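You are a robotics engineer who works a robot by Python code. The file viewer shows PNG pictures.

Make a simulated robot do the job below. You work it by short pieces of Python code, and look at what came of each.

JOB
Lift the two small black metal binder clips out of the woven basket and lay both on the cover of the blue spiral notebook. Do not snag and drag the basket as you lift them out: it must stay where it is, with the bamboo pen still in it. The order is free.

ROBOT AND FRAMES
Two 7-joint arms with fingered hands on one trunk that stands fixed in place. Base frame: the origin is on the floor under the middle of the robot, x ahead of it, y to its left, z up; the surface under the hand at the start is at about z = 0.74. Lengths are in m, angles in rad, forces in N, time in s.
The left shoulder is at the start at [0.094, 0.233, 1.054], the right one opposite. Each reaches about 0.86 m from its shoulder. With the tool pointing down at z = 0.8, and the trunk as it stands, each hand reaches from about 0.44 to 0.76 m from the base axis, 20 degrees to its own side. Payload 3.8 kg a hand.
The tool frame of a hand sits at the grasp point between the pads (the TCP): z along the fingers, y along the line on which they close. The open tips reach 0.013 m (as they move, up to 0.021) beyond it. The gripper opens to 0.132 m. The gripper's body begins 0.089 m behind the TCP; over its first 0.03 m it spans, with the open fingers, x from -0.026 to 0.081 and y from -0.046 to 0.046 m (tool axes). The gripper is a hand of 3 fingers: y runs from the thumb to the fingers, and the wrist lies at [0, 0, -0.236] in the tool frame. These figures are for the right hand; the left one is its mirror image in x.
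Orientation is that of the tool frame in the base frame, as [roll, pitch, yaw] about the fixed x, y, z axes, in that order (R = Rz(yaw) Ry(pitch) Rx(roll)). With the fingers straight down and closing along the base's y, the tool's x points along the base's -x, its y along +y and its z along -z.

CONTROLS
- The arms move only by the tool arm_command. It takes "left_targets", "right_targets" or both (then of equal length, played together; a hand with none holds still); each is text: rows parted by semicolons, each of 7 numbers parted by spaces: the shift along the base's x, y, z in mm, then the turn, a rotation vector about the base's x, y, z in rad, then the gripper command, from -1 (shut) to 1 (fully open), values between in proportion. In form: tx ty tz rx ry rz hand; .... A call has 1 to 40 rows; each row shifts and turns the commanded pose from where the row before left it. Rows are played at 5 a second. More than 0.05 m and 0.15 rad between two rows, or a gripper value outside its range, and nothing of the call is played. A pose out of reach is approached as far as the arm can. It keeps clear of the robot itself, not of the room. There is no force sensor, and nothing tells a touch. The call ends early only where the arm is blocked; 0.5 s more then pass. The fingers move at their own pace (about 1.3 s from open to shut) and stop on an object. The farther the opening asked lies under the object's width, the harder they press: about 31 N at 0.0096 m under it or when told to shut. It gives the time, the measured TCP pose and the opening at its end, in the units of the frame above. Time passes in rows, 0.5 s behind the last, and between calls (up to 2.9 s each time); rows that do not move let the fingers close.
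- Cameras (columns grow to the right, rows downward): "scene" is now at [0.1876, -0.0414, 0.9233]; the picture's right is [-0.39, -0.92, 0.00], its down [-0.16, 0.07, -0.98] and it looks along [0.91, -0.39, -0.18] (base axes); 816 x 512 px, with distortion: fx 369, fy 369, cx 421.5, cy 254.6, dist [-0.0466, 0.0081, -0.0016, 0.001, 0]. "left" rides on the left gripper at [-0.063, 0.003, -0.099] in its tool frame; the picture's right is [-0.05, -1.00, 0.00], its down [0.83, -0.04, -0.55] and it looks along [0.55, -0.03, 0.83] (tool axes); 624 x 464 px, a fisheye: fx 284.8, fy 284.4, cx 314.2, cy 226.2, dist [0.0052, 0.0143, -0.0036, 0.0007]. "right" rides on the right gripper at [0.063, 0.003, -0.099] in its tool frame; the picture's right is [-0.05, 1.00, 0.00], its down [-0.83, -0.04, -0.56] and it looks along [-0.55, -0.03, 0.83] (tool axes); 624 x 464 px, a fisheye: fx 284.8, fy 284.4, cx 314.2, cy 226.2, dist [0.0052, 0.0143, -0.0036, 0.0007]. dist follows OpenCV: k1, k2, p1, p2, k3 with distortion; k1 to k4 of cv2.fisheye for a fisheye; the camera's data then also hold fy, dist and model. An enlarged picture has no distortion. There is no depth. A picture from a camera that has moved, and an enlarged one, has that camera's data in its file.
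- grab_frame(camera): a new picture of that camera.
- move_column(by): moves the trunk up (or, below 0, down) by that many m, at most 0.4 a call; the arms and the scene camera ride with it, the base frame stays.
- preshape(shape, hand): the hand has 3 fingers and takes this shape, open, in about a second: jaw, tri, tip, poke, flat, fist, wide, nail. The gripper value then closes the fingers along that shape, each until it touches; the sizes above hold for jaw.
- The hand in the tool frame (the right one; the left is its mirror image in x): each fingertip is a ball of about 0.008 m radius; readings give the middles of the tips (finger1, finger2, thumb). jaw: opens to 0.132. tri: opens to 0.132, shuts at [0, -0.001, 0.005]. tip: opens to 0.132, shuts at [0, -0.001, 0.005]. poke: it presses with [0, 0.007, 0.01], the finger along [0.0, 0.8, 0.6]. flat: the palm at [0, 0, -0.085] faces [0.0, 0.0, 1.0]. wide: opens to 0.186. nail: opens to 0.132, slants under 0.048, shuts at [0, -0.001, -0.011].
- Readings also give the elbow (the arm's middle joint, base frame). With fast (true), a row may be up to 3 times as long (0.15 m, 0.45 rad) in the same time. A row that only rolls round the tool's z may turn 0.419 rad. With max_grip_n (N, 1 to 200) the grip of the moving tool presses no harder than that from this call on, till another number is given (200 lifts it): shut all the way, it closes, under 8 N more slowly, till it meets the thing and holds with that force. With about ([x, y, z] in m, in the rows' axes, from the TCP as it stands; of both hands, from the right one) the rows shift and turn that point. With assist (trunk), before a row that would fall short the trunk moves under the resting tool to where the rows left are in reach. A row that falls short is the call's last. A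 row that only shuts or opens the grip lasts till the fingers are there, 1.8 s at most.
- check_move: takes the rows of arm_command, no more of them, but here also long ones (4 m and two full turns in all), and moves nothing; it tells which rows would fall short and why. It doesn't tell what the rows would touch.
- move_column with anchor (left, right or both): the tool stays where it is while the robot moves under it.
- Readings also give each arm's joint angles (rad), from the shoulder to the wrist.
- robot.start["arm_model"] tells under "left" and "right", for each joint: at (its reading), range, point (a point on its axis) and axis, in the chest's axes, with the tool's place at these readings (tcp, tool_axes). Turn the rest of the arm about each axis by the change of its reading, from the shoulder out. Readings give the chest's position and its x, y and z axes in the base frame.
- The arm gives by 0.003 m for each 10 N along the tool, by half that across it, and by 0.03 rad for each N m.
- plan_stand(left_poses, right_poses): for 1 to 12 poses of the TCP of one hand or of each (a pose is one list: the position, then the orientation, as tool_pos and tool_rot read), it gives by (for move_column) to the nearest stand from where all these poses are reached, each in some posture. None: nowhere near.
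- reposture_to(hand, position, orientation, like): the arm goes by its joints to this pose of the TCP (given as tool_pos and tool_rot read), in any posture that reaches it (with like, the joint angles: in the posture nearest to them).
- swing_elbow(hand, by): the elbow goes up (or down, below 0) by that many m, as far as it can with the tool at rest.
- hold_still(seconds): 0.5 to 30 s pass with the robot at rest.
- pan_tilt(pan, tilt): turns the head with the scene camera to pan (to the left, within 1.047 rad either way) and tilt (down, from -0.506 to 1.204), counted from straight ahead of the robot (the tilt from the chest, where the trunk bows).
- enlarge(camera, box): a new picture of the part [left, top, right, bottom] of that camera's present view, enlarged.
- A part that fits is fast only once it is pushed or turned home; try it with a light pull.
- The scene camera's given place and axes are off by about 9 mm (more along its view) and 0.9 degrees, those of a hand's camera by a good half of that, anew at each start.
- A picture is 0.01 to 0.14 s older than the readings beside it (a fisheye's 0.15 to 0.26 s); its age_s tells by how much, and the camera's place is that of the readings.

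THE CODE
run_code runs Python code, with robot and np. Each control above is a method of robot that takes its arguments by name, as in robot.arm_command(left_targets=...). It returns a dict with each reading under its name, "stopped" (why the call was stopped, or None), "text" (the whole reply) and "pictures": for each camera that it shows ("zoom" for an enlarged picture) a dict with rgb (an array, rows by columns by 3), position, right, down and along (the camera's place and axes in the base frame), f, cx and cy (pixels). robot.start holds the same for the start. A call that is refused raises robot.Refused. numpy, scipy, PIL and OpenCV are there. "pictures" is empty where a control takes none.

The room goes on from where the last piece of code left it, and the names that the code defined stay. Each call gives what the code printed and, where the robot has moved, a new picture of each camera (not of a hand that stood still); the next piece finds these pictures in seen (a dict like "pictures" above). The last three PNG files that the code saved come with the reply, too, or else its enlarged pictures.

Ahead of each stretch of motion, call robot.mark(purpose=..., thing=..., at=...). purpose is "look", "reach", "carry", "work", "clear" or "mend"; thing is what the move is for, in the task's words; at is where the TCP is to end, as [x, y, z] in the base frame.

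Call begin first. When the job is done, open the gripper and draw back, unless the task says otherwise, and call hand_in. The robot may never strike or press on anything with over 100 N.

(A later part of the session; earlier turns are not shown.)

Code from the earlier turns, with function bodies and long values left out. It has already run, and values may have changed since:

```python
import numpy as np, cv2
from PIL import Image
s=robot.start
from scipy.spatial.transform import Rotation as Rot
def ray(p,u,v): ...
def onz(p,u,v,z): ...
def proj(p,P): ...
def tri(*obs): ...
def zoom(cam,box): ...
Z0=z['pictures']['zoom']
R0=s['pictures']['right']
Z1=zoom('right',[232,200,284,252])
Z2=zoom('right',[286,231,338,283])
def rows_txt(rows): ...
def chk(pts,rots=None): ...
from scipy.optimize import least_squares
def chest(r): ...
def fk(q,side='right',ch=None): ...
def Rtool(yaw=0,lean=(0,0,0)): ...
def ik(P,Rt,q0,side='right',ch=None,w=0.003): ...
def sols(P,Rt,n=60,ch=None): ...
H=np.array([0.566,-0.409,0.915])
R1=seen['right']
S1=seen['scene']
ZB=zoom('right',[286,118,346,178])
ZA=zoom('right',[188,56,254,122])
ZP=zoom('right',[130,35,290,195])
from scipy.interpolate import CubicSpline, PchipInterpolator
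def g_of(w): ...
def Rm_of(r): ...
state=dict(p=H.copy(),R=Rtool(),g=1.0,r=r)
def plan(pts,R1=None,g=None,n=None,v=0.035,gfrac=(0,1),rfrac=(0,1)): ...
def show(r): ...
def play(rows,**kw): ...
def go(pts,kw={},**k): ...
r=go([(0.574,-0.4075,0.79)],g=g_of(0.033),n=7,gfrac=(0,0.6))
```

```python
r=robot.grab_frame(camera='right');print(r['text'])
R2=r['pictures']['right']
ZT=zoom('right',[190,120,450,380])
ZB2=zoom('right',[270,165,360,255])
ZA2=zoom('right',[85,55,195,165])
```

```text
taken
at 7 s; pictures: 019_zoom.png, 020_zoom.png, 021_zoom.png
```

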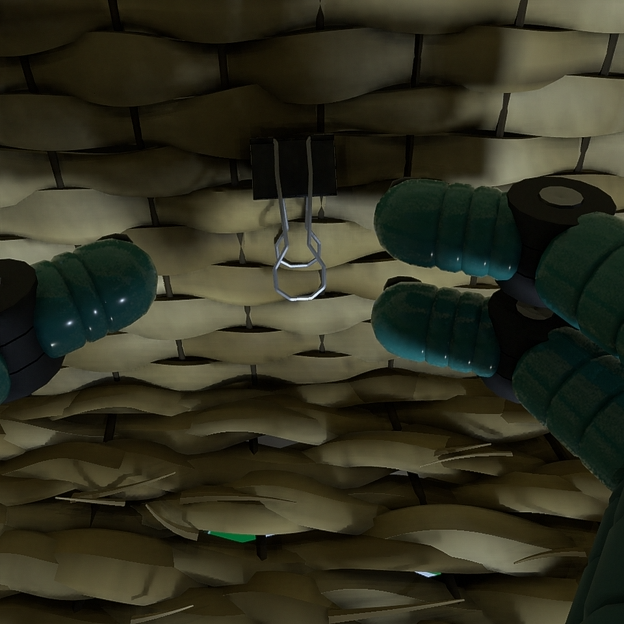

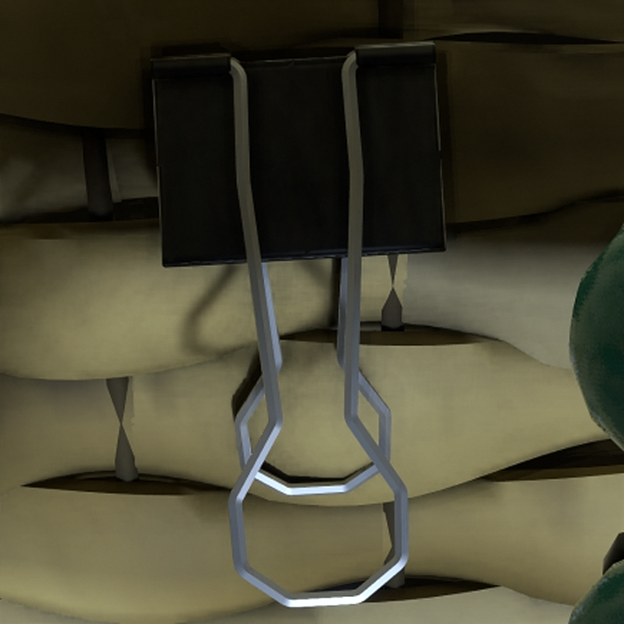

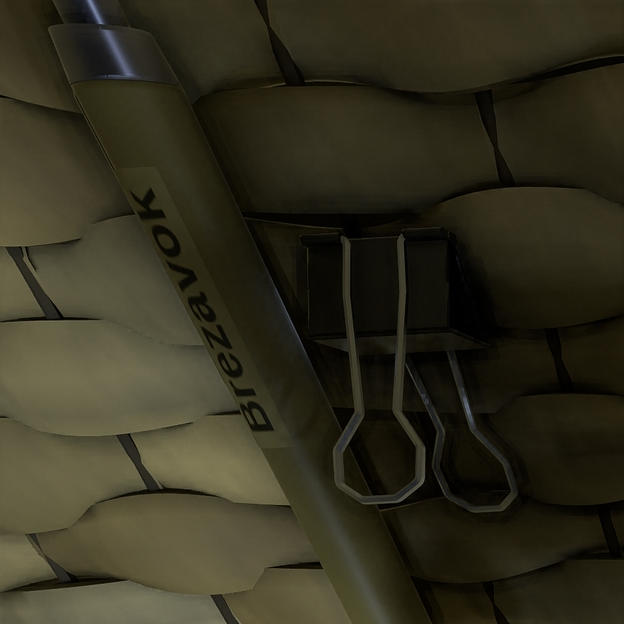

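```python
print(r.keys())
c=robot.check_move(right_targets='0 0 0 0 0 0 -0.5');print(c['text'])
r=state['r']
def tips(r): return np.array(r['right_tool_pos'])+np.array(r['right_fingertips'])@Rm_of(r).T
T=tips(r);print(T);print(proj(ZT,T))
def draw(p,P,rad=None,name='d.png',gain=1.6):
    im=np.clip(255*(p['rgb']/255.)**(1/gain),0,255).astype(np.uint8).copy()
    for X in np.atleast_2d(P):
        uv=proj(p,X)[0];cv2.circle(im,tuple(int(round(a)) for a in uv),2,(255,0,0),-1)
        if rad:
            d=X-p['position'];d/=np.linalg.norm(d);a=np.cross(d,[0,1,0]);a/=np.linalg.norm(a);b=np.cross(d,a)
            C=[X+rad*(a*np.cos(t)+b*np.sin(t)) for t in np.linspace(0,2*np.pi,40)]
            cv2.polylines(im,[np.round(proj(p,C)).astype(np.int32)],True,(255,255,0),1)
    Image.fromarray(im).save(name)
draw(ZT,T,0.008)
for n,(a,b,c) in dict(m1=((250,226),(210,146),(152,66)),m2=((357,222),(403,137),(435,52)),s1=((254,301),(218,285),(164,266)),s2=((361,296),(410,277),(445,250)),up=((313,431),(326,508),(324,601)),low=((313,376),(323,490),(318,490))).items():
    print('B',n,*tri((Z2,*a),(ZB,*b),(ZB2,*c)),*tri((ZB,*b),(ZB2,*c)))
for n,(a,b,c) in dict(m1=((253,243),(260,206),(301,239)),m2=((358,240),(417,200),(447,233)),s1=((256,320),(266,316),(309,339)),s2=((360,316),(424,309),(449,330)),s2low=((367,298),(443,325),(491,345)),up=((311,444),(346,495),(381,500)),low=((335,403),(411,526),(488,509))).items():
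    print('A',n,*tri((Z1,*a),(ZA,*b),(ZA2,*c)),*tri((ZA,*b),(ZA2,*c)))
```

```text
dict_keys(['stopped', 'text', 'taken', 'pictures'])
every row is in reach
right fingertips at the last pose, as now bent (base frame): [[0.562, -0.382, 0.801], [0.586, -0.382, 0.801], [0.574, -0.436, 0.801]]
[[ 0.5623 -0.3813  0.8014]
 [ 0.5861 -0.3818  0.8006]
 [ 0.5752 -0.4379  0.8008]]
[[438.6169 205.0418]
 [424.7269 307.4601]
 [133.1488 276.276 ]]
B m1 [ 0.5677 -0.418   0.7558] [0.0001, 0.0002, 0.0003] [ 0.567  -0.4177  0.7579] [0.0002, 0.0002]
B m2 [ 0.5678 -0.3971  0.7557] [0.0001, 0.0001, 0.0002] [ 0.5672 -0.3972  0.7576] [0.0, 0.0]
B s1 [ 0.5803 -0.4178  0.7633] [0.0002, 0.0001, 0.0003] [ 0.58   -0.4177  0.7642] [0.0001, 0.0001]
B s2 [ 0.5807 -0.397   0.7625] [0.0001, 0.0, 0.0001] [ 0.5807 -0.397   0.7626] [0.0001, 0.0001]
B up [ 0.5996 -0.4072  0.7797] [0.0002, 0.0001, 0.0003] [ 0.5999 -0.4071  0.7792] [0.0002, 0.0002]
B low [ 0.6076 -0.4077  0.7548] [0.0003, 0.0001, 0.0002] [ 0.6079 -0.4075  0.7544] [0.0001, 0.0001]
A m1 [ 0.5075 -0.4957  0.757 ] [0.0004, 0.0004, 0.0004] [ 0.5075 -0.4963  0.7563] [0.0004, 0.0004]
A m2 [ 0.5079 -0.4766  0.7565] [0.0003, 0.0006, 0.0004] [ 0.5079 -0.4779  0.7537] [0.0003, 0.0003]
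A s1 [ 0.5187 -0.4954  0.7649] [0.0002, 0.0006, 0.0005] [ 0.5187 -0.4963  0.7632] [0.0004, 0.0004]
A s2 [ 0.5188 -0.4763  0.765 ] [0.0002, 0.0004, 0.0003] [ 0.5188 -0.477   0.7632] [0.0003, 0.0003]
A s2low [ 0.5214 -0.477   0.7549] [0.0002, 0.0006, 0.0005] [ 0.5215 -0.4781  0.7522] [0.0004, 0.0004]
A up [ 0.5369 -0.486   0.7784] [0.0004, 0.0007, 0.0006] [ 0.5372 -0.4874  0.7757] [0.0004, 0.0004]
A low [ 0.5443 -0.4863  0.7557] [0.0003, 0.0005, 0.0005] [ 0.5446 -0.4871  0.7537] [0.0004, 0.0004]
at 7 s; pictures: scene, d.png
```

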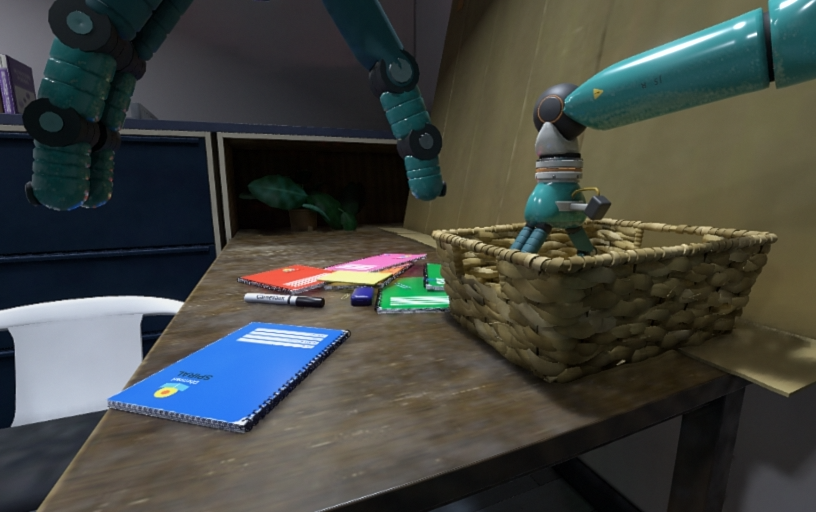

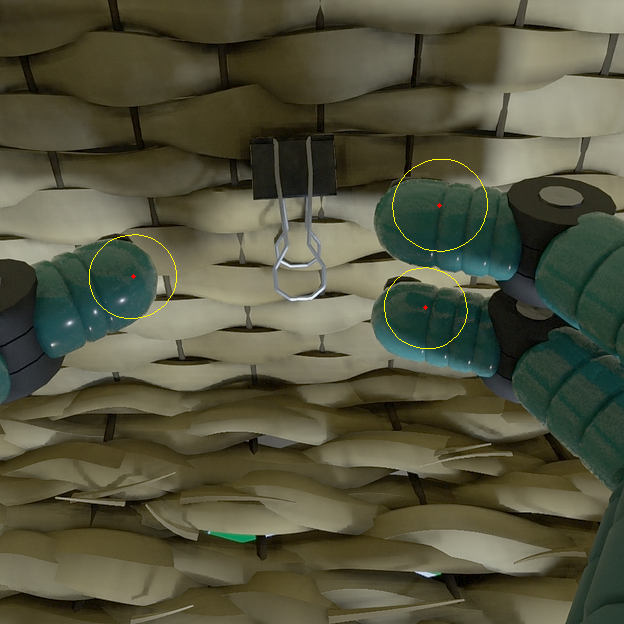

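```python
ZF=zoom('right',[335,175,445,285])
ZTh=zoom('right',[175,195,265,285])
def br(p,name,g=1.8): Image.fromarray(np.clip(255*(p['rgb']/255.)**(1/g),0,255).astype(np.uint8)).save(name)
br(ZF,'f.png');br(ZTh,'t.png')
im=np.clip(255*(R1['rgb']/255.)**(1/1.6),0,255).astype(np.uint8)
a=cv2.resize(im[195:275,110:190],None,fx=8,fy=8,interpolation=cv2.INTER_CUBIC);b=cv2.resize(im[165:245,430:510],None,fx=8,fy=8,interpolation=cv2.INTER_CUBIC)
Image.fromarray(np.hstack([a,b])).save('o.png')
```

```text
at 7 s; pictures: f.png, t.png, o.png
```

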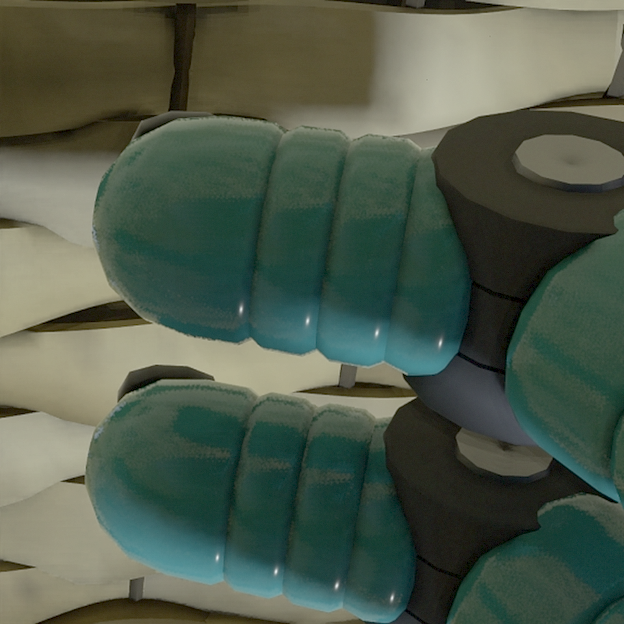

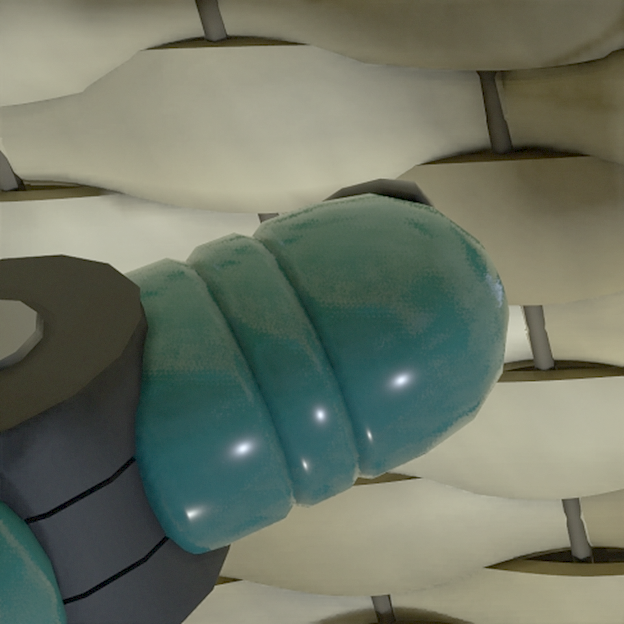

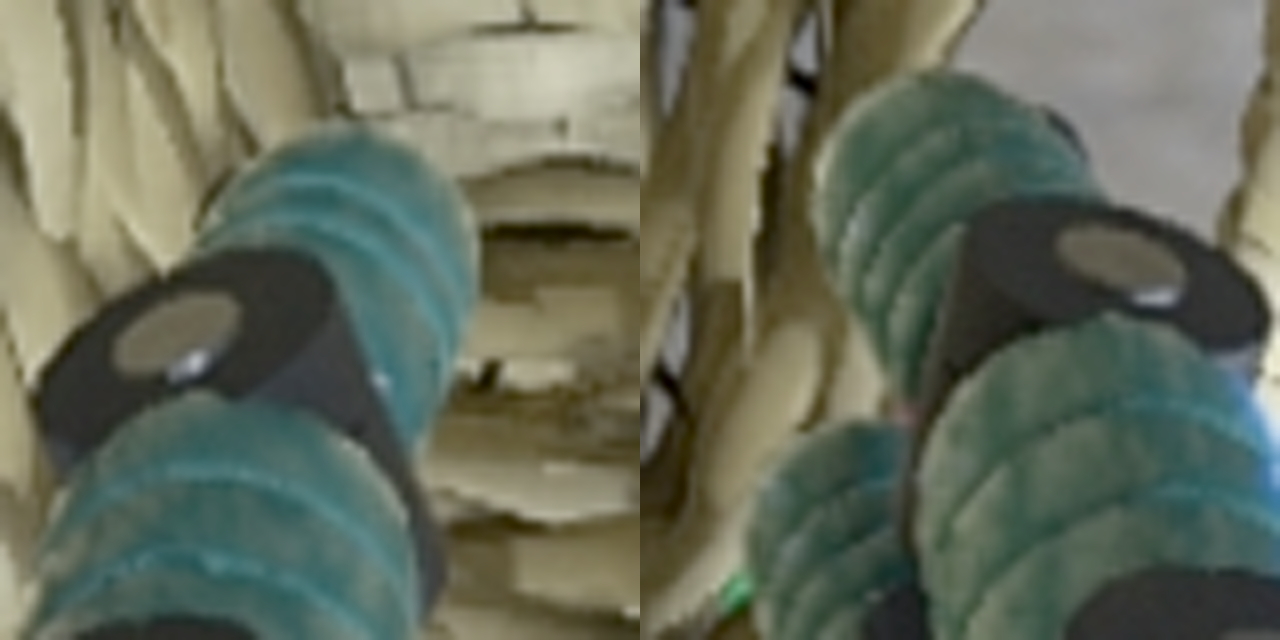

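```python
def corr(p,x):
    q=dict(p);B=np.c_[p['right'],p['down'],p['along']]
    q['position']=np.array(p['position'])+B@x[:3]
    B2=B@Rot.from_rotvec(x[3:6]).as_matrix()
    q['right'],q['down'],q['along']=B2.T
    return q
OB={}
for n,(a,b,c) in dict(m1=((250,226),(210,146),(152,66)),m2=((357,222),(403,137),(435,52)),s1=((254,301),(218,285),(164,266)),s2=((361,296),(410,277),(445,250)),up=((313,431),(326,508),(324,601)),low=((313,376),(323,490),(318,490))).items(): OB['B'+n]=[(Z2,*a),(ZB,*b),(ZB2,*c)]
for n,(a,b,c) in dict(m1=((253,243),(260,206),(301,239)),m2=((358,240),(417,200),(447,233)),s1=((256,320),(266,316),(309,339)),s2=((360,316),(424,309),(449,330)),s2low=((367,298),(443,325),(491,345)),up=((311,444),(346,495),(381,500)),low=((335,403),(411,526),(488,509))).items(): OB['A'+n]=[(Z1,*a),(ZA,*b),(ZA2,*c)]
Tn=np.array([[0.562,-0.3818,0.801],[0.586,-0.3818,0.801],[0.5744,-0.437,0.801]])
To=np.array(s['right_tool_pos'])+np.array([[0.012,0.074,0.005],[-0.012,0.074,0.005],[0,-0.075,0.004]])@Rm_of(s).T
FO=[(ZF,205,226,Tn[0]),(ZF,185,478,Tn[1]),(ZTh,382,318,Tn[2]),(R0,466.4,188.9,To[0]),(R0,456.8,231.1,To[1]),(R0,153.6,225.8,To[2])]
def perp(p,u,v,X):
    o,d=ray(p,u,v);e=X-o;return e-d*(e@d)
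def res(x):
    out=[x[:3]/0.003,x[3:6]/0.006]
    for p,u,v,X in FO: out.append(perp(corr(p,x),u,v,X)/0.0006)
    for k,ob in OB.items():
        ob2=[(corr(p,x),u,v) for p,u,v in ob];X,_=tri(*ob2)
        for o in ob2: out.append(perp(*o,X)/0.0006)
    return np.concatenate(out)
f=least_squares(res,np.zeros(6),x_scale=0.003);CX=f.x;print(CX,f.cost)
for p,u,v,X in FO: print(perp(corr(p,CX),u,v,X))
PT={}
for k,ob in OB.items():
    X,e=tri(*[(corr(p,CX),u,v) for p,u,v in ob]);PT[k]=X;print(k,X,e)
def tric(*ob): return tri(*[(corr(p,CX),u,v) for p,u,v in ob])
print('pen tip',*tric((Z0,246,415),(ZP,427,592)))
print('pen collar',*tric((Z1,173,196),(ZP,316,179),(ZA2,127,82)))
print('pen B',*tric((Z1,203,372),(ZP,349,333),(ZA2,258,432)))
```

```text
[ 0.0032 -0.0026 -0.0028 -0.0007  0.0017  0.0027] 15.786955807286452
[-0.0006 -0.0008 -0.0005]
[-0.0001 -0.0008 -0.0003]
[0.0013 0.0014 0.0004]
[-0.0007  0.0006 -0.    ]
[0.     0.0002 0.0002]
[-0.0001 -0.0005  0.0003]
Bm1 [ 0.5641 -0.414   0.7571] [0.0001, 0.0001, 0.0002]
Bm2 [ 0.5643 -0.3932  0.7569] [0.0001, 0.0001, 0.0002]
Bs1 [ 0.5768 -0.4139  0.7646] [0.0, 0.0001, 0.0001]
Bs2 [ 0.5773 -0.3931  0.7636] [0.0001, 0.0001, 0.0002]
Bup [ 0.5962 -0.4033  0.7808] [0.0002, 0.0001, 0.0002]
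Blow [ 0.6042 -0.4038  0.756 ] [0.0002, 0.0002, 0.0002]
Am1 [ 0.504  -0.4915  0.7581] [0.0004, 0.0003, 0.0004]
Am2 [ 0.5044 -0.4725  0.7577] [0.0003, 0.0005, 0.0003]
As1 [ 0.5151 -0.4912  0.766 ] [0.0001, 0.0005, 0.0004]
As2 [ 0.5152 -0.4722  0.7661] [0.0001, 0.0003, 0.0002]
As2low [ 0.5179 -0.4728  0.7561] [0.0001, 0.0005, 0.0004]
Aup [ 0.5332 -0.4819  0.7796] [0.0003, 0.0006, 0.0005]
Alow [ 0.5406 -0.4822  0.7569] [0.0003, 0.0004, 0.0004]
pen tip [ 0.6119 -0.5015  0.7637] [0.0003, 0.0003]
pen collar [ 0.4884 -0.5009  0.7647] [0.0009, 0.001, 0.0012]
pen B [ 0.5257 -0.5029  0.7671] [0.0004, 0.0004, 0.0005]
at 7 s; pictures: none, as the robot has not moved
```

```python
yawB=np.radians(18)
RB=Rtool(yawB)
pinB=np.array([0.5757,-0.4035,0.7535])
tB=pinB-RB@np.array([-0.006,-0.001,0]);print(tB)
robot.mark(purpose='reach',thing='binder clip in the middle of the basket',at=tB.tolist())
r=go([tB+[0,0,0.012],tB],R1=RB,n=7,rfrac=(0,0.75))
R3=seen['right'] if False else r['pictures'].get('right')
ZG=zoom('right',[220,150,420,350])
print(tips(r))
```

```text
[ 0.5697 -0.4044  0.7535]
stopped None t 8.8 pos [0.5696, -0.4043, 0.7533] rot [-3.14, -0.003, -2.829] w 0.033 tips [[0.0122, 0.0251, -0.0111], [-0.0116, 0.0241, -0.0107], [-0.0001, -0.0264, -0.012]] q [1.702, 1.41, -1.347, 1.422, -1.473, 1.339, 1.667]
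cmd [ 0.5697 -0.4044  0.7535]
[[ 0.5503 -0.3841  0.7644]
 [ 0.5733 -0.3778  0.7639]
 [ 0.5778 -0.4294  0.7653]]
at 9 s; pictures: scene, right, 027_zoom.png
```

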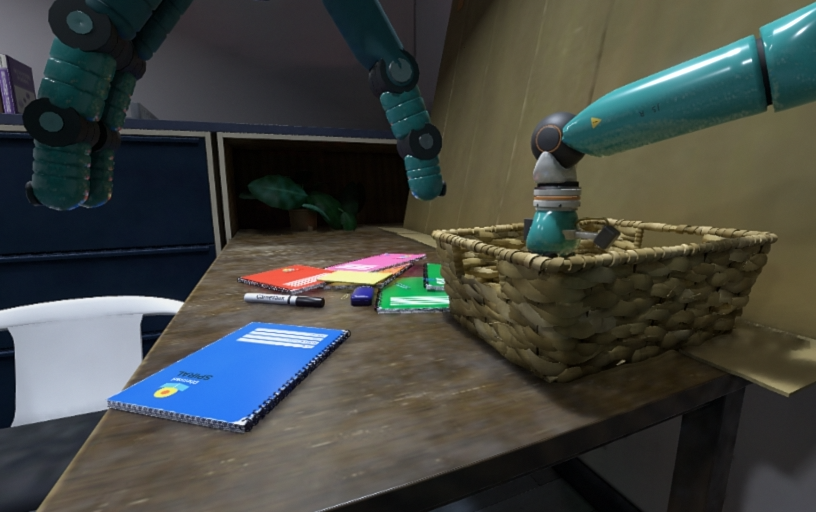

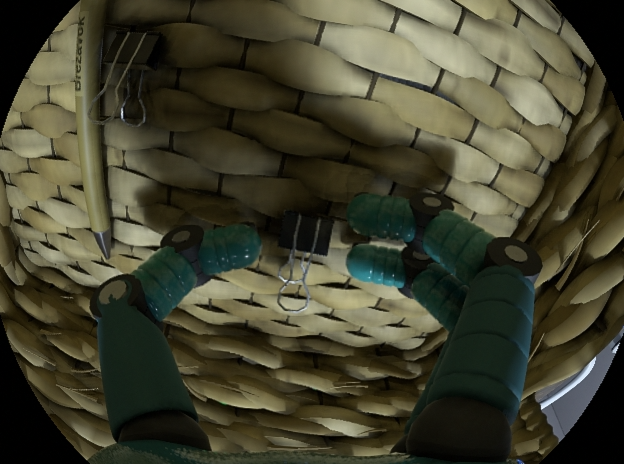

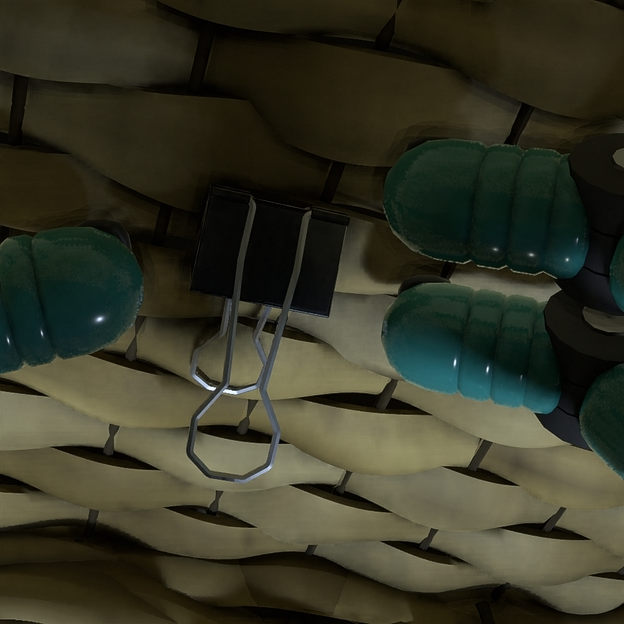

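```python
robot.mark(purpose='reach',thing='binder clip in the middle of the basket',at=(tB+[-0.0007,0,-0.002]).tolist())
r=play([[-0.7,0,-2,0,0,0,state['g']],[0,0,0,0,0,0,-1]],max_grip_n=5)
ZG=zoom('right',[220,150,420,350]);br(ZG,'g.png',1.5)
print(tips(r))
```

```text
stopped None t 10.2 pos [0.5685, -0.4065, 0.7522] rot [-3.14, -0.001, -2.829] w 0.0129 tips [[0.0116, 0.0077, -0.01], [-0.0118, 0.0153, -0.0109], [-0.0007, -0.0196, -0.012]] q [1.696, 1.412, -1.347, 1.428, -1.473, 1.332, 1.669]
cmd [ 0.569  -0.4044  0.7515]
[[ 0.5551 -0.4027  0.7622]
 [ 0.575  -0.3883  0.7631]
 [ 0.5752 -0.4249  0.7642]]
at 10 s; pictures: scene, right, g.png
```

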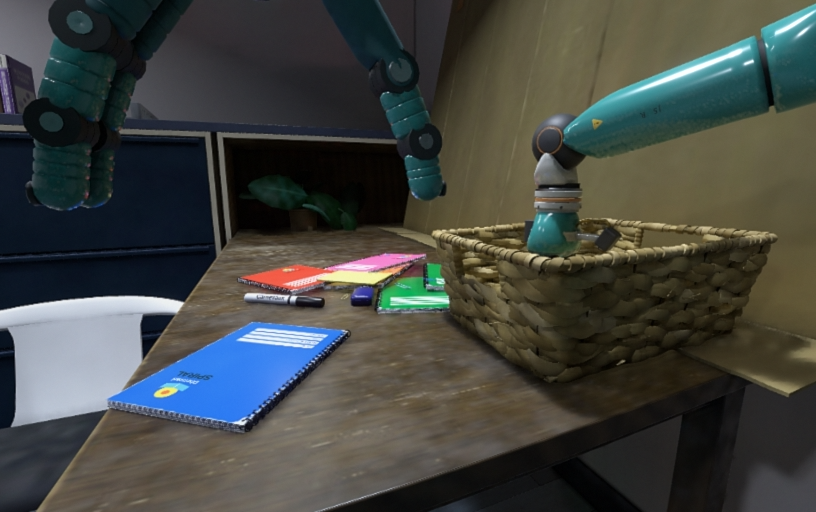

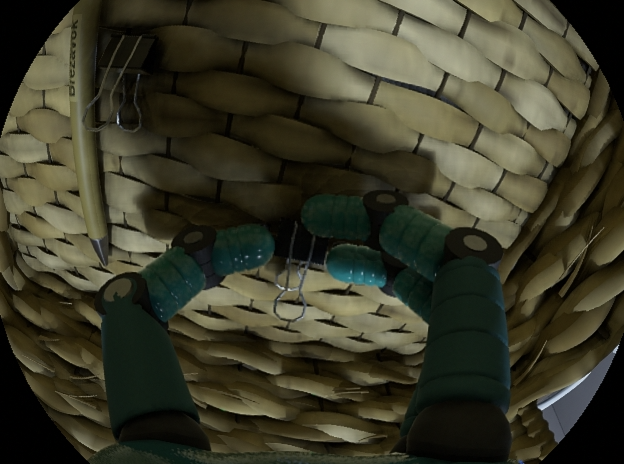

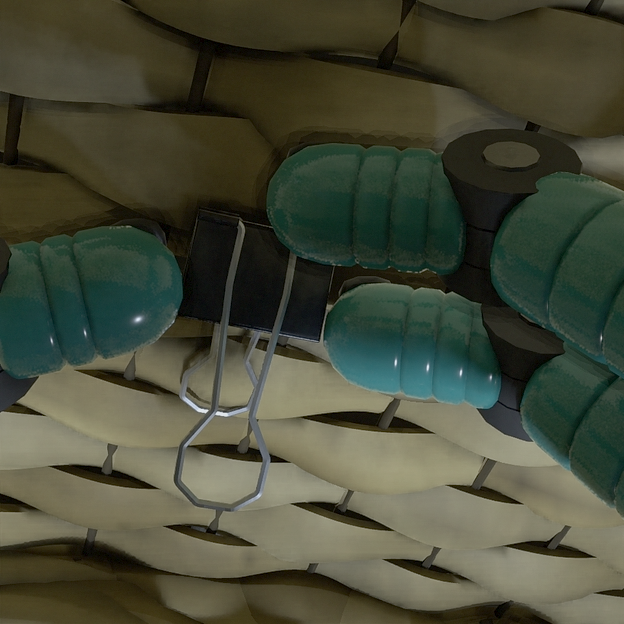

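```python
robot.mark(purpose='carry',thing='first binder clip, to the blue notebook',at=[0.60,-0.02,0.752])
r=play([[0,0,dz,0,0,0,-1] for dz in (5,8,8,10,12)])
ZG=zoom('right',[220,150,420,350]);br(ZG,'g.png',1.5)
print(tips(r))
```

```text
stopped None t 11.9 pos [0.5679, -0.4043, 0.7944] rot [-3.14, -0.001, -2.829] w 0.0048 tips [[0.013, 0.0021, -0.0124], [-0.0123, 0.013, -0.0112], [-0.0004, -0.0137, -0.0121]] q [1.756, 1.445, -1.314, 1.447, -1.454, 1.422, 1.67]
cmd [ 0.569  -0.4044  0.7945]
[[ 0.5549 -0.4063  0.8068]
 [ 0.5756 -0.3881  0.8056]
 [ 0.5725 -0.4172  0.8065]]
at 12 s; pictures: scene, right, g.png
```

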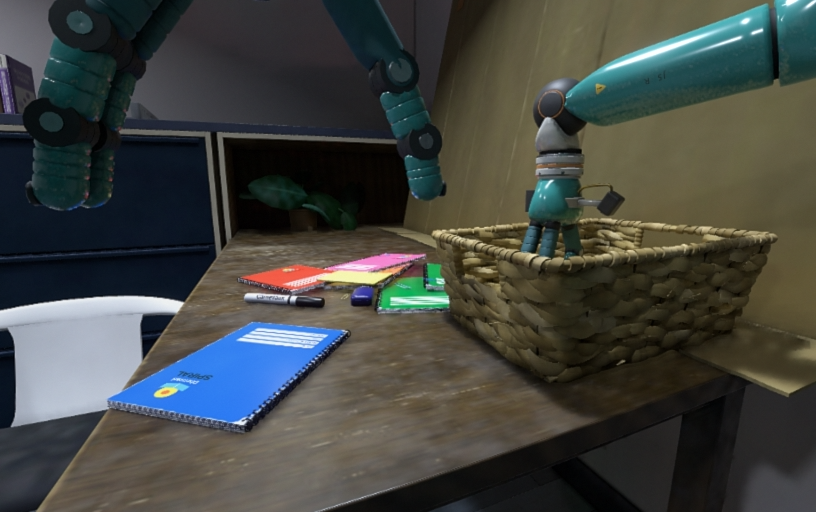

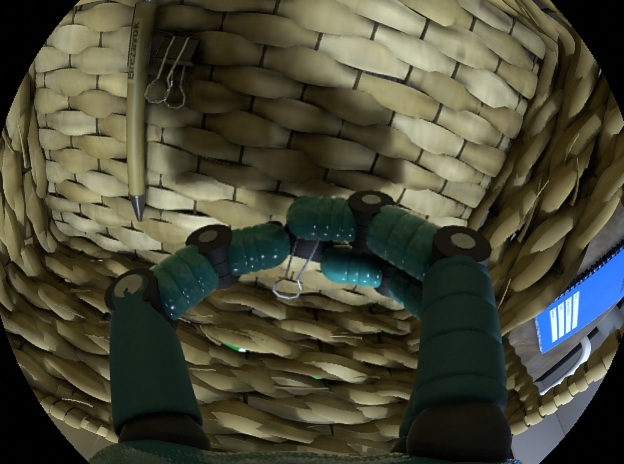

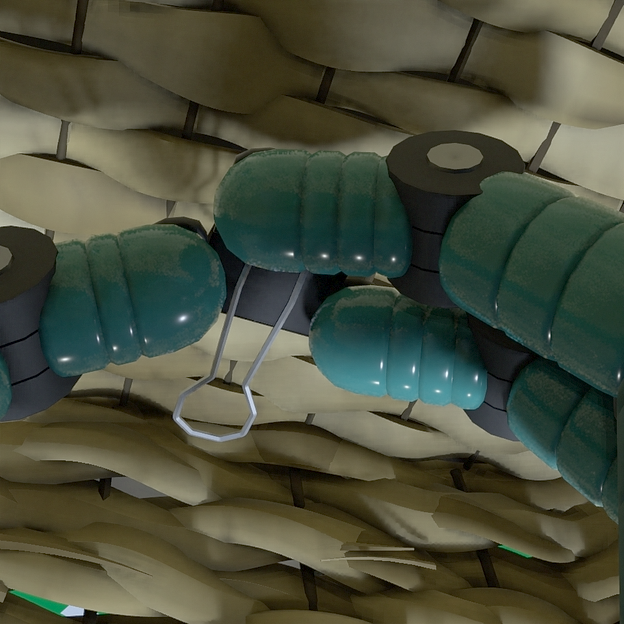

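```python
ZH=zoom('right',[260,210,360,310]);br(ZH,'h.png',1.8)
c=robot.check_move(right_targets='0 0 0 0 0 0 -1');print(c['text'])
```

```text
every row is in reach
right fingertips at the last pose, as now bent (base frame): [[0.557, -0.406, 0.806], [0.576, -0.388, 0.805], [0.573, -0.418, 0.806]]
at 12 s; pictures: scene, h.png
```

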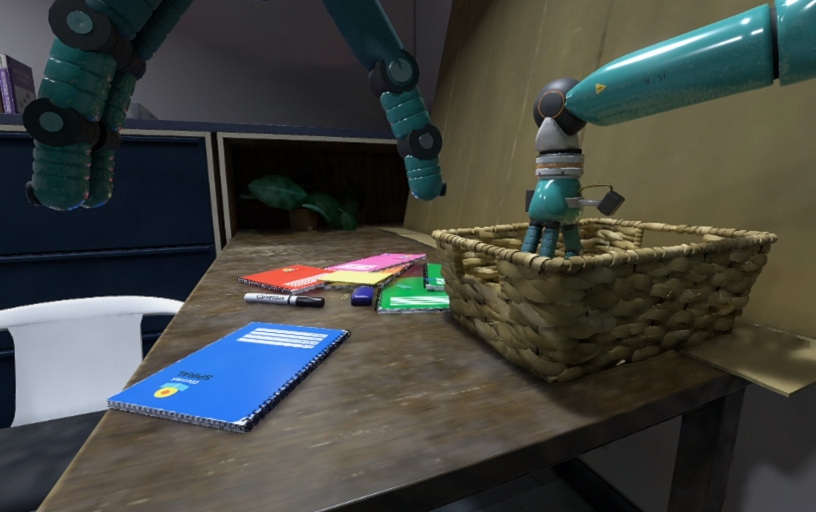

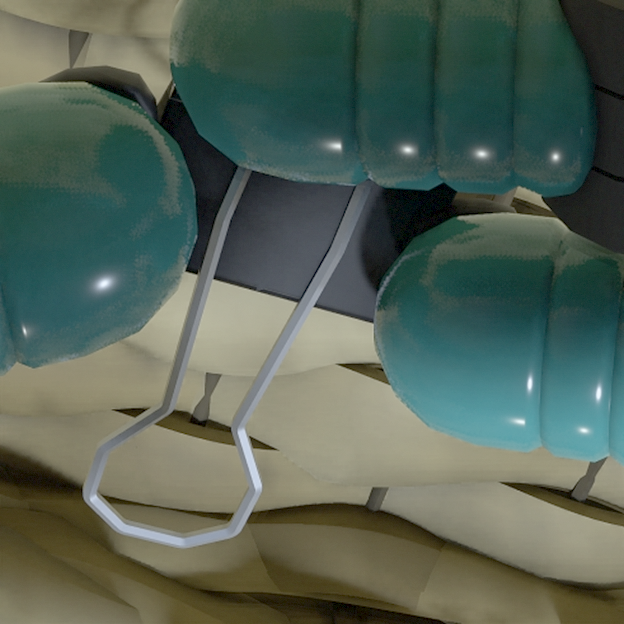

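```python
a=[(273,228),(293,386),(267,436),(270,488),(302,508),(349,506),(379,483),(379,431),(344,384),(348,222)]
b=[(243,178),(274,420),(236,497),(240,568),(288,602),(360,599),(402,562),(401,490),(352,416),(355,170)]
h=[(226,215),(167,408),(103,452),(91,496),(123,530),(182,542),(235,531),(255,490),(240,428),(345,240)]
HB=np.array([tric((ZB,*u),(ZB2,*v))[0] for u,v in zip(a,b)]);print(HB)
c0=(PT['Bs1']+PT['Bs2'])/2
def fitpose(p,uvs,M,c0,x0,edge=None):
    pc=corr(p,CX)
    def tf(x,P): return (np.array(P)-c0)@Rot.from_rotvec(x[3:]).as_matrix().T+x[:3]
    def f(x):
        o=(proj(pc,tf(x,M))-np.array(uvs)).ravel()
        if edge is not None:
            e=proj(pc,tf(x,[PT['Bs1'],PT['Bs2']]));d=e[1]-e[0];d/=np.linalg.norm(d)
            o=np.r_[o,[d[0]*(q[1]-e[0][1])-d[1]*(q[0]-e[0][0]) for q in edge]]
        return o
    s_=least_squares(f,x0,x_scale=[.001]*3+[.05]*3);return s_,lambda P:tf(s_.x,P)
for ang in (0,0.6,1.2):
    s_,tf=fitpose(ZH,h,HB,c0,np.r_[0.575,-0.403,0.80,0,ang,0],edge=[(190,272),(372,321)])
    print(s_.x,s_.cost)
    for k in ['Bm1','Bm2','Bs1','Bs2','Bup','Blow']: print('  ',k,tf(PT[k]))
    print('   lowspine',tf([0.580,-0.414,0.7555]),tf([0.580,-0.393,0.7555]))
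```

```text
[[ 0.5722 -0.4078  0.7602]
 [ 0.5856 -0.4063  0.7725]
 [ 0.5896 -0.4093  0.7763]
 [ 0.5948 -0.4093  0.7779]
 [ 0.5964 -0.4059  0.7801]
 [ 0.5965 -0.4008  0.78  ]
 [ 0.5949 -0.3975  0.7779]
 [ 0.5898 -0.3973  0.7761]
 [ 0.5858 -0.4007  0.7721]
 [ 0.5721 -0.3995  0.76  ]]
[ 0.5819 -0.4038  0.7983  0.0358  0.6127 -0.1058] 169.69068456573788
   Bm1 [ 0.5662 -0.4127  0.8   ]
   Bm2 [ 0.5685 -0.392   0.7997]
   Bs1 [ 0.5808 -0.4142  0.7988]
   Bs2 [ 0.5829 -0.3935  0.7978]
   Bup [ 0.607  -0.4065  0.8009]
   Blow [ 0.5992 -0.406   0.776 ]
   lowspine [ 0.5782 -0.414   0.7895] [ 0.5805 -0.3931  0.7896]
[ 0.5819 -0.4038  0.7983  0.0358  0.6127 -0.1058] 169.6906845666262
   Bm1 [ 0.5662 -0.4127  0.8   ]
   Bm2 [ 0.5685 -0.392   0.7997]
   Bs1 [ 0.5808 -0.4142  0.7988]
   Bs2 [ 0.5829 -0.3935  0.7978]
   Bup [ 0.607  -0.4065  0.8009]
   Blow [ 0.5992 -0.406   0.776 ]
   lowspine [ 0.5782 -0.414   0.7895] [ 0.5805 -0.3931  0.7896]
[ 0.5819 -0.4038  0.7983  0.0358  0.6127 -0.1058] 169.69068456857187
   Bm1 [ 0.5662 -0.4127  0.8   ]
   Bm2 [ 0.5685 -0.392   0.7997]
   Bs1 [ 0.5808 -0.4142  0.7988]
   Bs2 [ 0.5829 -0.3935  0.7978]
   Bup [ 0.607  -0.4065  0.8009]
   Blow [ 0.5992 -0.406   0.776 ]
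   lowspine [ 0.5782 -0.414   0.7895] [ 0.5805 -0.3931  0.7896]
at 12 s; pictures: none, as the robot has not moved
```

```python
R1c=corr(R1,CX);R0c=corr(R0,CX)
print('c',tri((R1c,527,193),(S1,348,326)),onz(R1c,527,193,0.745))
print('d',tri((R1c,561,239),(S1,250,319)),onz(R1c,561,239,0.745))
print('b',onz(R0c,528,191,0.745),'a',onz(R0c,555,228,0.745))
for th in (0,-12,-20):
    Rp=Rtool(np.radians(18),(0,np.radians(th),0))
    rows,*_=plan([(0.570,-0.402,0.87),(0.578,-0.36,0.915),(0.595,-0.2,0.91),(0.612,-0.07,0.83),(0.615,-0.04,0.79),(0.615,-0.04,0.755)],R1=Rp,v=0.032,rfrac=(0.3,0.9))
    c=robot.check_move(right_targets=rows_txt(rows));print(th,len(rows),c['text'])
    q,e,er=ik(np.array([0.615,-0.04,0.755]),Rp,np.array([1.96,0.64,-1.4,1.21,-1.58,1.44,2.3]));print(q,fk(q)[2][3:])
```

```text
c (array([ 0.6451, -0.1315,  0.7432]), [0.0005, 0.0005]) [ 0.6446 -0.1327  0.745 ]
d (array([ 0.7315, -0.0104,  0.7403]), [0.0006, 0.0006]) [ 0.7281 -0.0162  0.745 ]
b [ 0.4789 -0.0162  0.745 ] a [0.5646 0.102  0.745 ]
0 19 every row is in reach
right fingertips at the last pose, as now bent (base frame): [[0.603, -0.042, 0.767], [0.622, -0.024, 0.766], [0.619, -0.053, 0.767]]
[ 1.9716  0.6043 -1.3924  1.1183 -1.5659  1.4506  2.1999] [[ 0.4175 -0.2617  1.0269]
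 [ 0.4969 -0.2025  1.0156]
 [ 0.6149 -0.0399  0.9913]
 [ 0.6149 -0.0399  0.9363]]
-12 19 every row is in reach
right fingertips at the last pose, as now bent (base frame): [[0.6, -0.042, 0.764], [0.62, -0.024, 0.767], [0.616, -0.053, 0.768]]
[ 1.9629  0.7033 -1.4279  1.4018 -1.767   1.3298  2.4245] [[ 0.4135 -0.2931  1.0321]
 [ 0.4804 -0.2207  1.0174]
 [ 0.5658 -0.0399  0.9862]
 [ 0.5773 -0.0399  0.9324]]
-20 19 every row is in reach
right fingertips at the last pose, as now bent (base frame): [[0.599, -0.042, 0.762], [0.618, -0.024, 0.768], [0.615, -0.053, 0.768]]
[ 1.9417  0.7432 -1.4372  1.5505 -1.9441  1.296   2.5711] [[ 0.4104 -0.3072  1.029 ]
 [ 0.4689 -0.2283  1.0118]
 [ 0.5341 -0.0399  0.9771]
 [ 0.553  -0.0399  0.9254]]
at 12 s; pictures: scene
```

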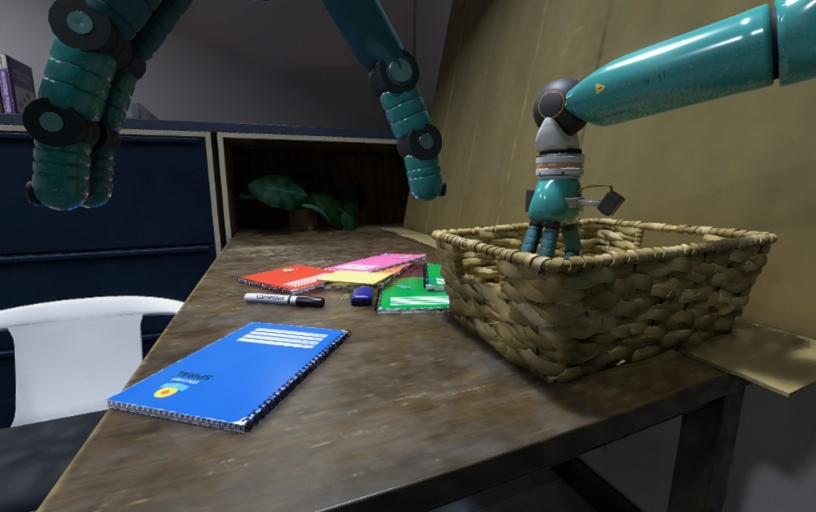

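```python
RpB=Rtool(np.radians(18),(0,np.radians(-18),0))
robot.mark(purpose='carry',thing='first binder clip, to the blue notebook',at=[0.63,-0.03,0.755])
rows,*_=plan([(0.571,-0.402,0.87),(0.582,-0.36,0.915),(0.608,-0.2,0.91),(0.627,-0.065,0.83),(0.63,-0.03,0.782)],R1=RpB,v=0.030,rfrac=(0.3,0.95))
c=robot.check_move(right_targets=rows_txt(rows));print(len(rows),c['text'])
if 'every row' in c['text']:
    r=play(rows)
    R4=r['pictures']['right']
    ZH2=zoom('right',[260,210,360,310]);br(ZH2,'h.png',1.5)
```

```text
19 every row is in reach
right fingertips at the last pose, as now bent (base frame): [[0.615, -0.032, 0.79], [0.633, -0.014, 0.795], [0.63, -0.044, 0.795]]
stopped None t 16.1 pos [0.6291, -0.0291, 0.7818] rot [-3.044, 0.297, -2.813] w 0.0042 tips [[0.013, 0.0021, -0.0124], [-0.0123, 0.013, -0.0112], [-0.0004, -0.0137, -0.0121]] q [1.951, 0.688, -1.382, 1.422, -1.88, 1.339, 2.468]
cmd [ 0.63  -0.03   0.782]
Traceback (most recent call last):
  File "code22", line 8, in <module>
    R4=r['pictures']['right']
       ~~~~~~~~~~~~~^^^^^^^^^
KeyError: 'right'
at 16 s; pictures: scene, right
```

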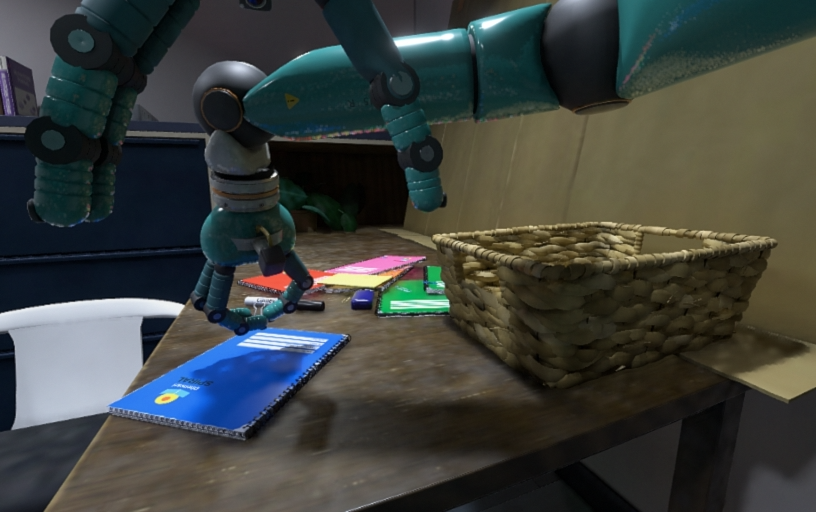

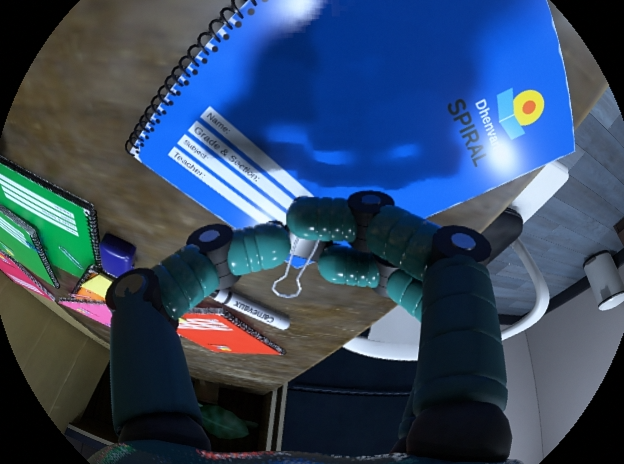

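```python
R4=seen['right'];S4=seen['scene']
def crop(p,box,k,g=1.0):
    l,t,r_,b=box;im=np.clip(255*(p['rgb']/255.)**(1/g),0,255).astype(np.uint8)
    return cv2.resize(im[t:b,l:r_],None,fx=k,fy=k,interpolation=cv2.INTER_CUBIC)
Image.fromarray(np.hstack([crop(R1,(520,125,624,245),6),crop(R0,(480,150,584,270),6)])).save('a.png')
Image.fromarray(crop(R4,(110,60,330,240),5)).save('b.png')
ZS=zoom('scene',[190,280,330,400])
Image.fromarray(ZS['rgb']).save('c.png')
```

```text
at 16 s; pictures: a.png, b.png, c.png
```

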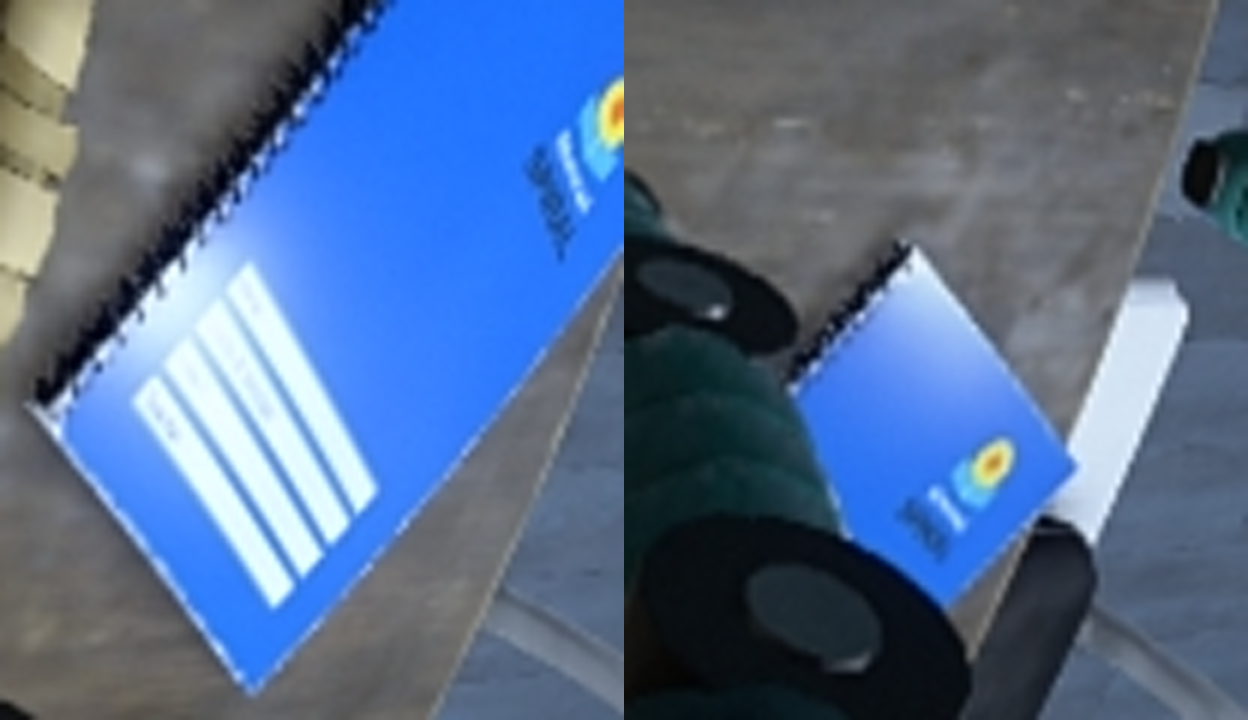

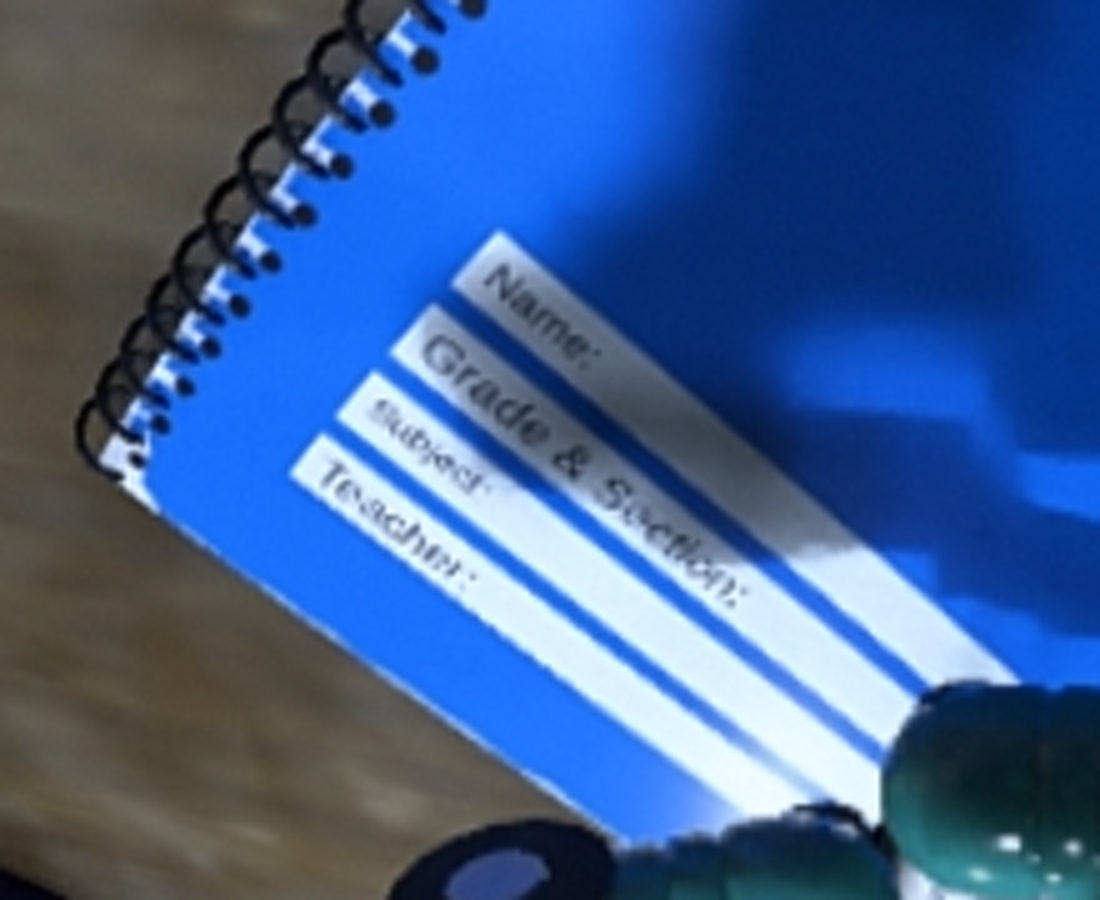

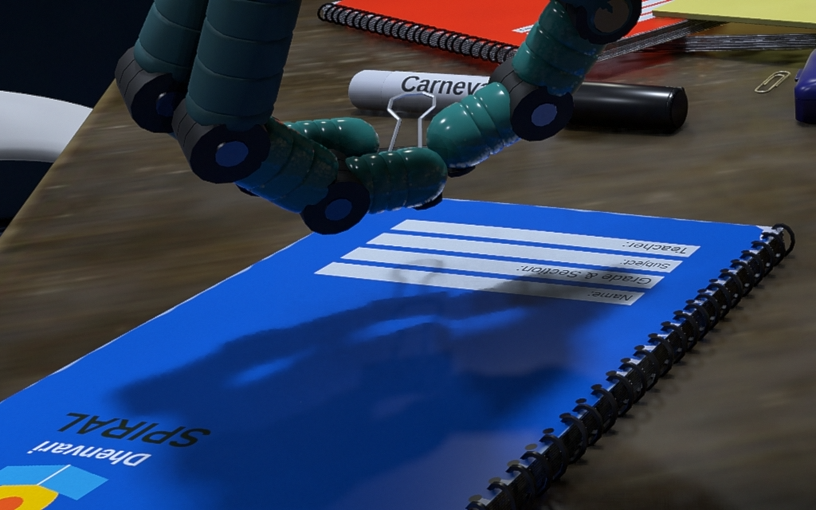

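```python
def un(box,k,u,v): return box[0]+(u+.5)/k-.5,box[1]+(v+.5)/k-.5
b1=(520,125);b0=(480,150);b4=(110,60)
print('name',*tric((R1,*un(b1,6,248,260)),(R4,*un(b4,5,500,229))))
print('teacher',*tric((R1,*un(b1,6,133,401)),(R4,*un(b4,5,289,471))))
print('logo',*tric((R0,*un(b0,6,993-624,462)),(R4,529,108)), *tric((R1,*un(b1,6,624,110)),(R4,529,108)))
print('a',*tric((R0,*un(b0,6,1078-624,466)),(R4,575,151)))
print('name/scene',*tri((corr(R4,CX),*un(b4,5,500,229)),(ZS,630,305)),'teacher',*tri((corr(R4,CX),*un(b4,5,289,471)),(ZS,700,247)))
# clip points in the tool frame (from the fit in the basket)
p_l=np.array([0.5679,-0.4043,0.7944]);R_l=Rot.from_euler('xyz',[-3.14,-0.001,-2.829]).as_matrix()
r=state['r']
for k,P in dict(low=PT['Blow'],ls=[0.580,-0.4035,0.7555],m=(PT['Bm1']+PT['Bm2'])/2,up=PT['Bup']).items():
    t_=R_l.T@(tf(P)-p_l);print(k,t_,np.array(r['right_tool_pos'])+Rm_of(r)@t_)
print(tips(r))
Rc=corr(R4,CX)
print('finger1 joint axis end',*tri((Rc,371,199),(ZS,340,211)),'f1 tip',proj(ZS,tips(r)))
```

```text
name [ 0.6045 -0.0845  0.7478] [0.0009, 0.0009]
teacher [ 0.6393 -0.1093  0.7479] [0.0012, 0.0012]
logo [0.555  0.0502 0.7497] [0.0006, 0.0006] [0.5544 0.0474 0.7536] [0.0002, 0.0002]
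a [0.5593 0.096  0.75  ] [0.0005, 0.0005]
name/scene [ 0.6044 -0.0825  0.7447] [0.0029, 0.0029] teacher [ 0.6376 -0.1068  0.7455] [0.0032, 0.0032]
low [-0.0293 -0.0112  0.0184] [ 0.6646 -0.0307  0.774 ]
ls [-0.0111 -0.0028  0.0048] [ 0.6415 -0.0283  0.7807]
m [-0.0001  0.002  -0.0055] [ 0.6269 -0.0272  0.7868]
up [-0.0365 -0.0141 -0.0065] [ 0.6643 -0.0312  0.8   ]
[[ 0.6129 -0.0311  0.7896]
 [ 0.633  -0.013   0.7948]
 [ 0.6298 -0.042   0.7947]]
finger1 joint axis end [ 0.6072 -0.0098  0.7812] [0.0004, 0.0004] f1 tip [[428.6316 162.2712]
 [355.1568 129.5677]
 [469.6112 120.0971]]
at 16 s; pictures: none, as the robot has not moved
```

```python
robot.mark(purpose='carry',thing='first binder clip, to the blue notebook',at=[0.63,-0.03,0.7565])
r=play([[0,0,dz,0,0,0,-1] for dz in (-9,-9,-5,-2.5)])
robot.mark(purpose='clear',thing='first binder clip',at=[0.63,-0.03,0.7565])
r=play([[0,0,0,0,0,0,-0.5]])
ZS=zoom('scene',[190,290,330,400]);ZH=zoom('right',[220,150,420,350])
```

```text
stopped None t 17.4 pos [0.63, -0.0294, 0.7569] rot [-3.046, 0.297, -2.813] w 0.0042 tips [[0.013, 0.0021, -0.0124], [-0.0123, 0.013, -0.0112], [-0.0004, -0.0137, -0.0121]] q [1.936, 0.681, -1.395, 1.417, -1.904, 1.316, 2.477]
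cmd [ 0.63   -0.03    0.7565]
stopped None t 18.6 pos [0.6299, -0.0294, 0.7564] rot [-3.046, 0.297, -2.813] w 0.033 tips [[0.0121, 0.0233, -0.012], [-0.0122, 0.0258, -0.0112], [-0.0005, -0.0255, -0.0117]] q [1.936, 0.681, -1.395, 1.415, -1.904, 1.314, 2.475]
cmd [ 0.63   -0.03    0.7565]
at 19 s; pictures: scene, right, 048_zoom.png, 049_zoom.png
```

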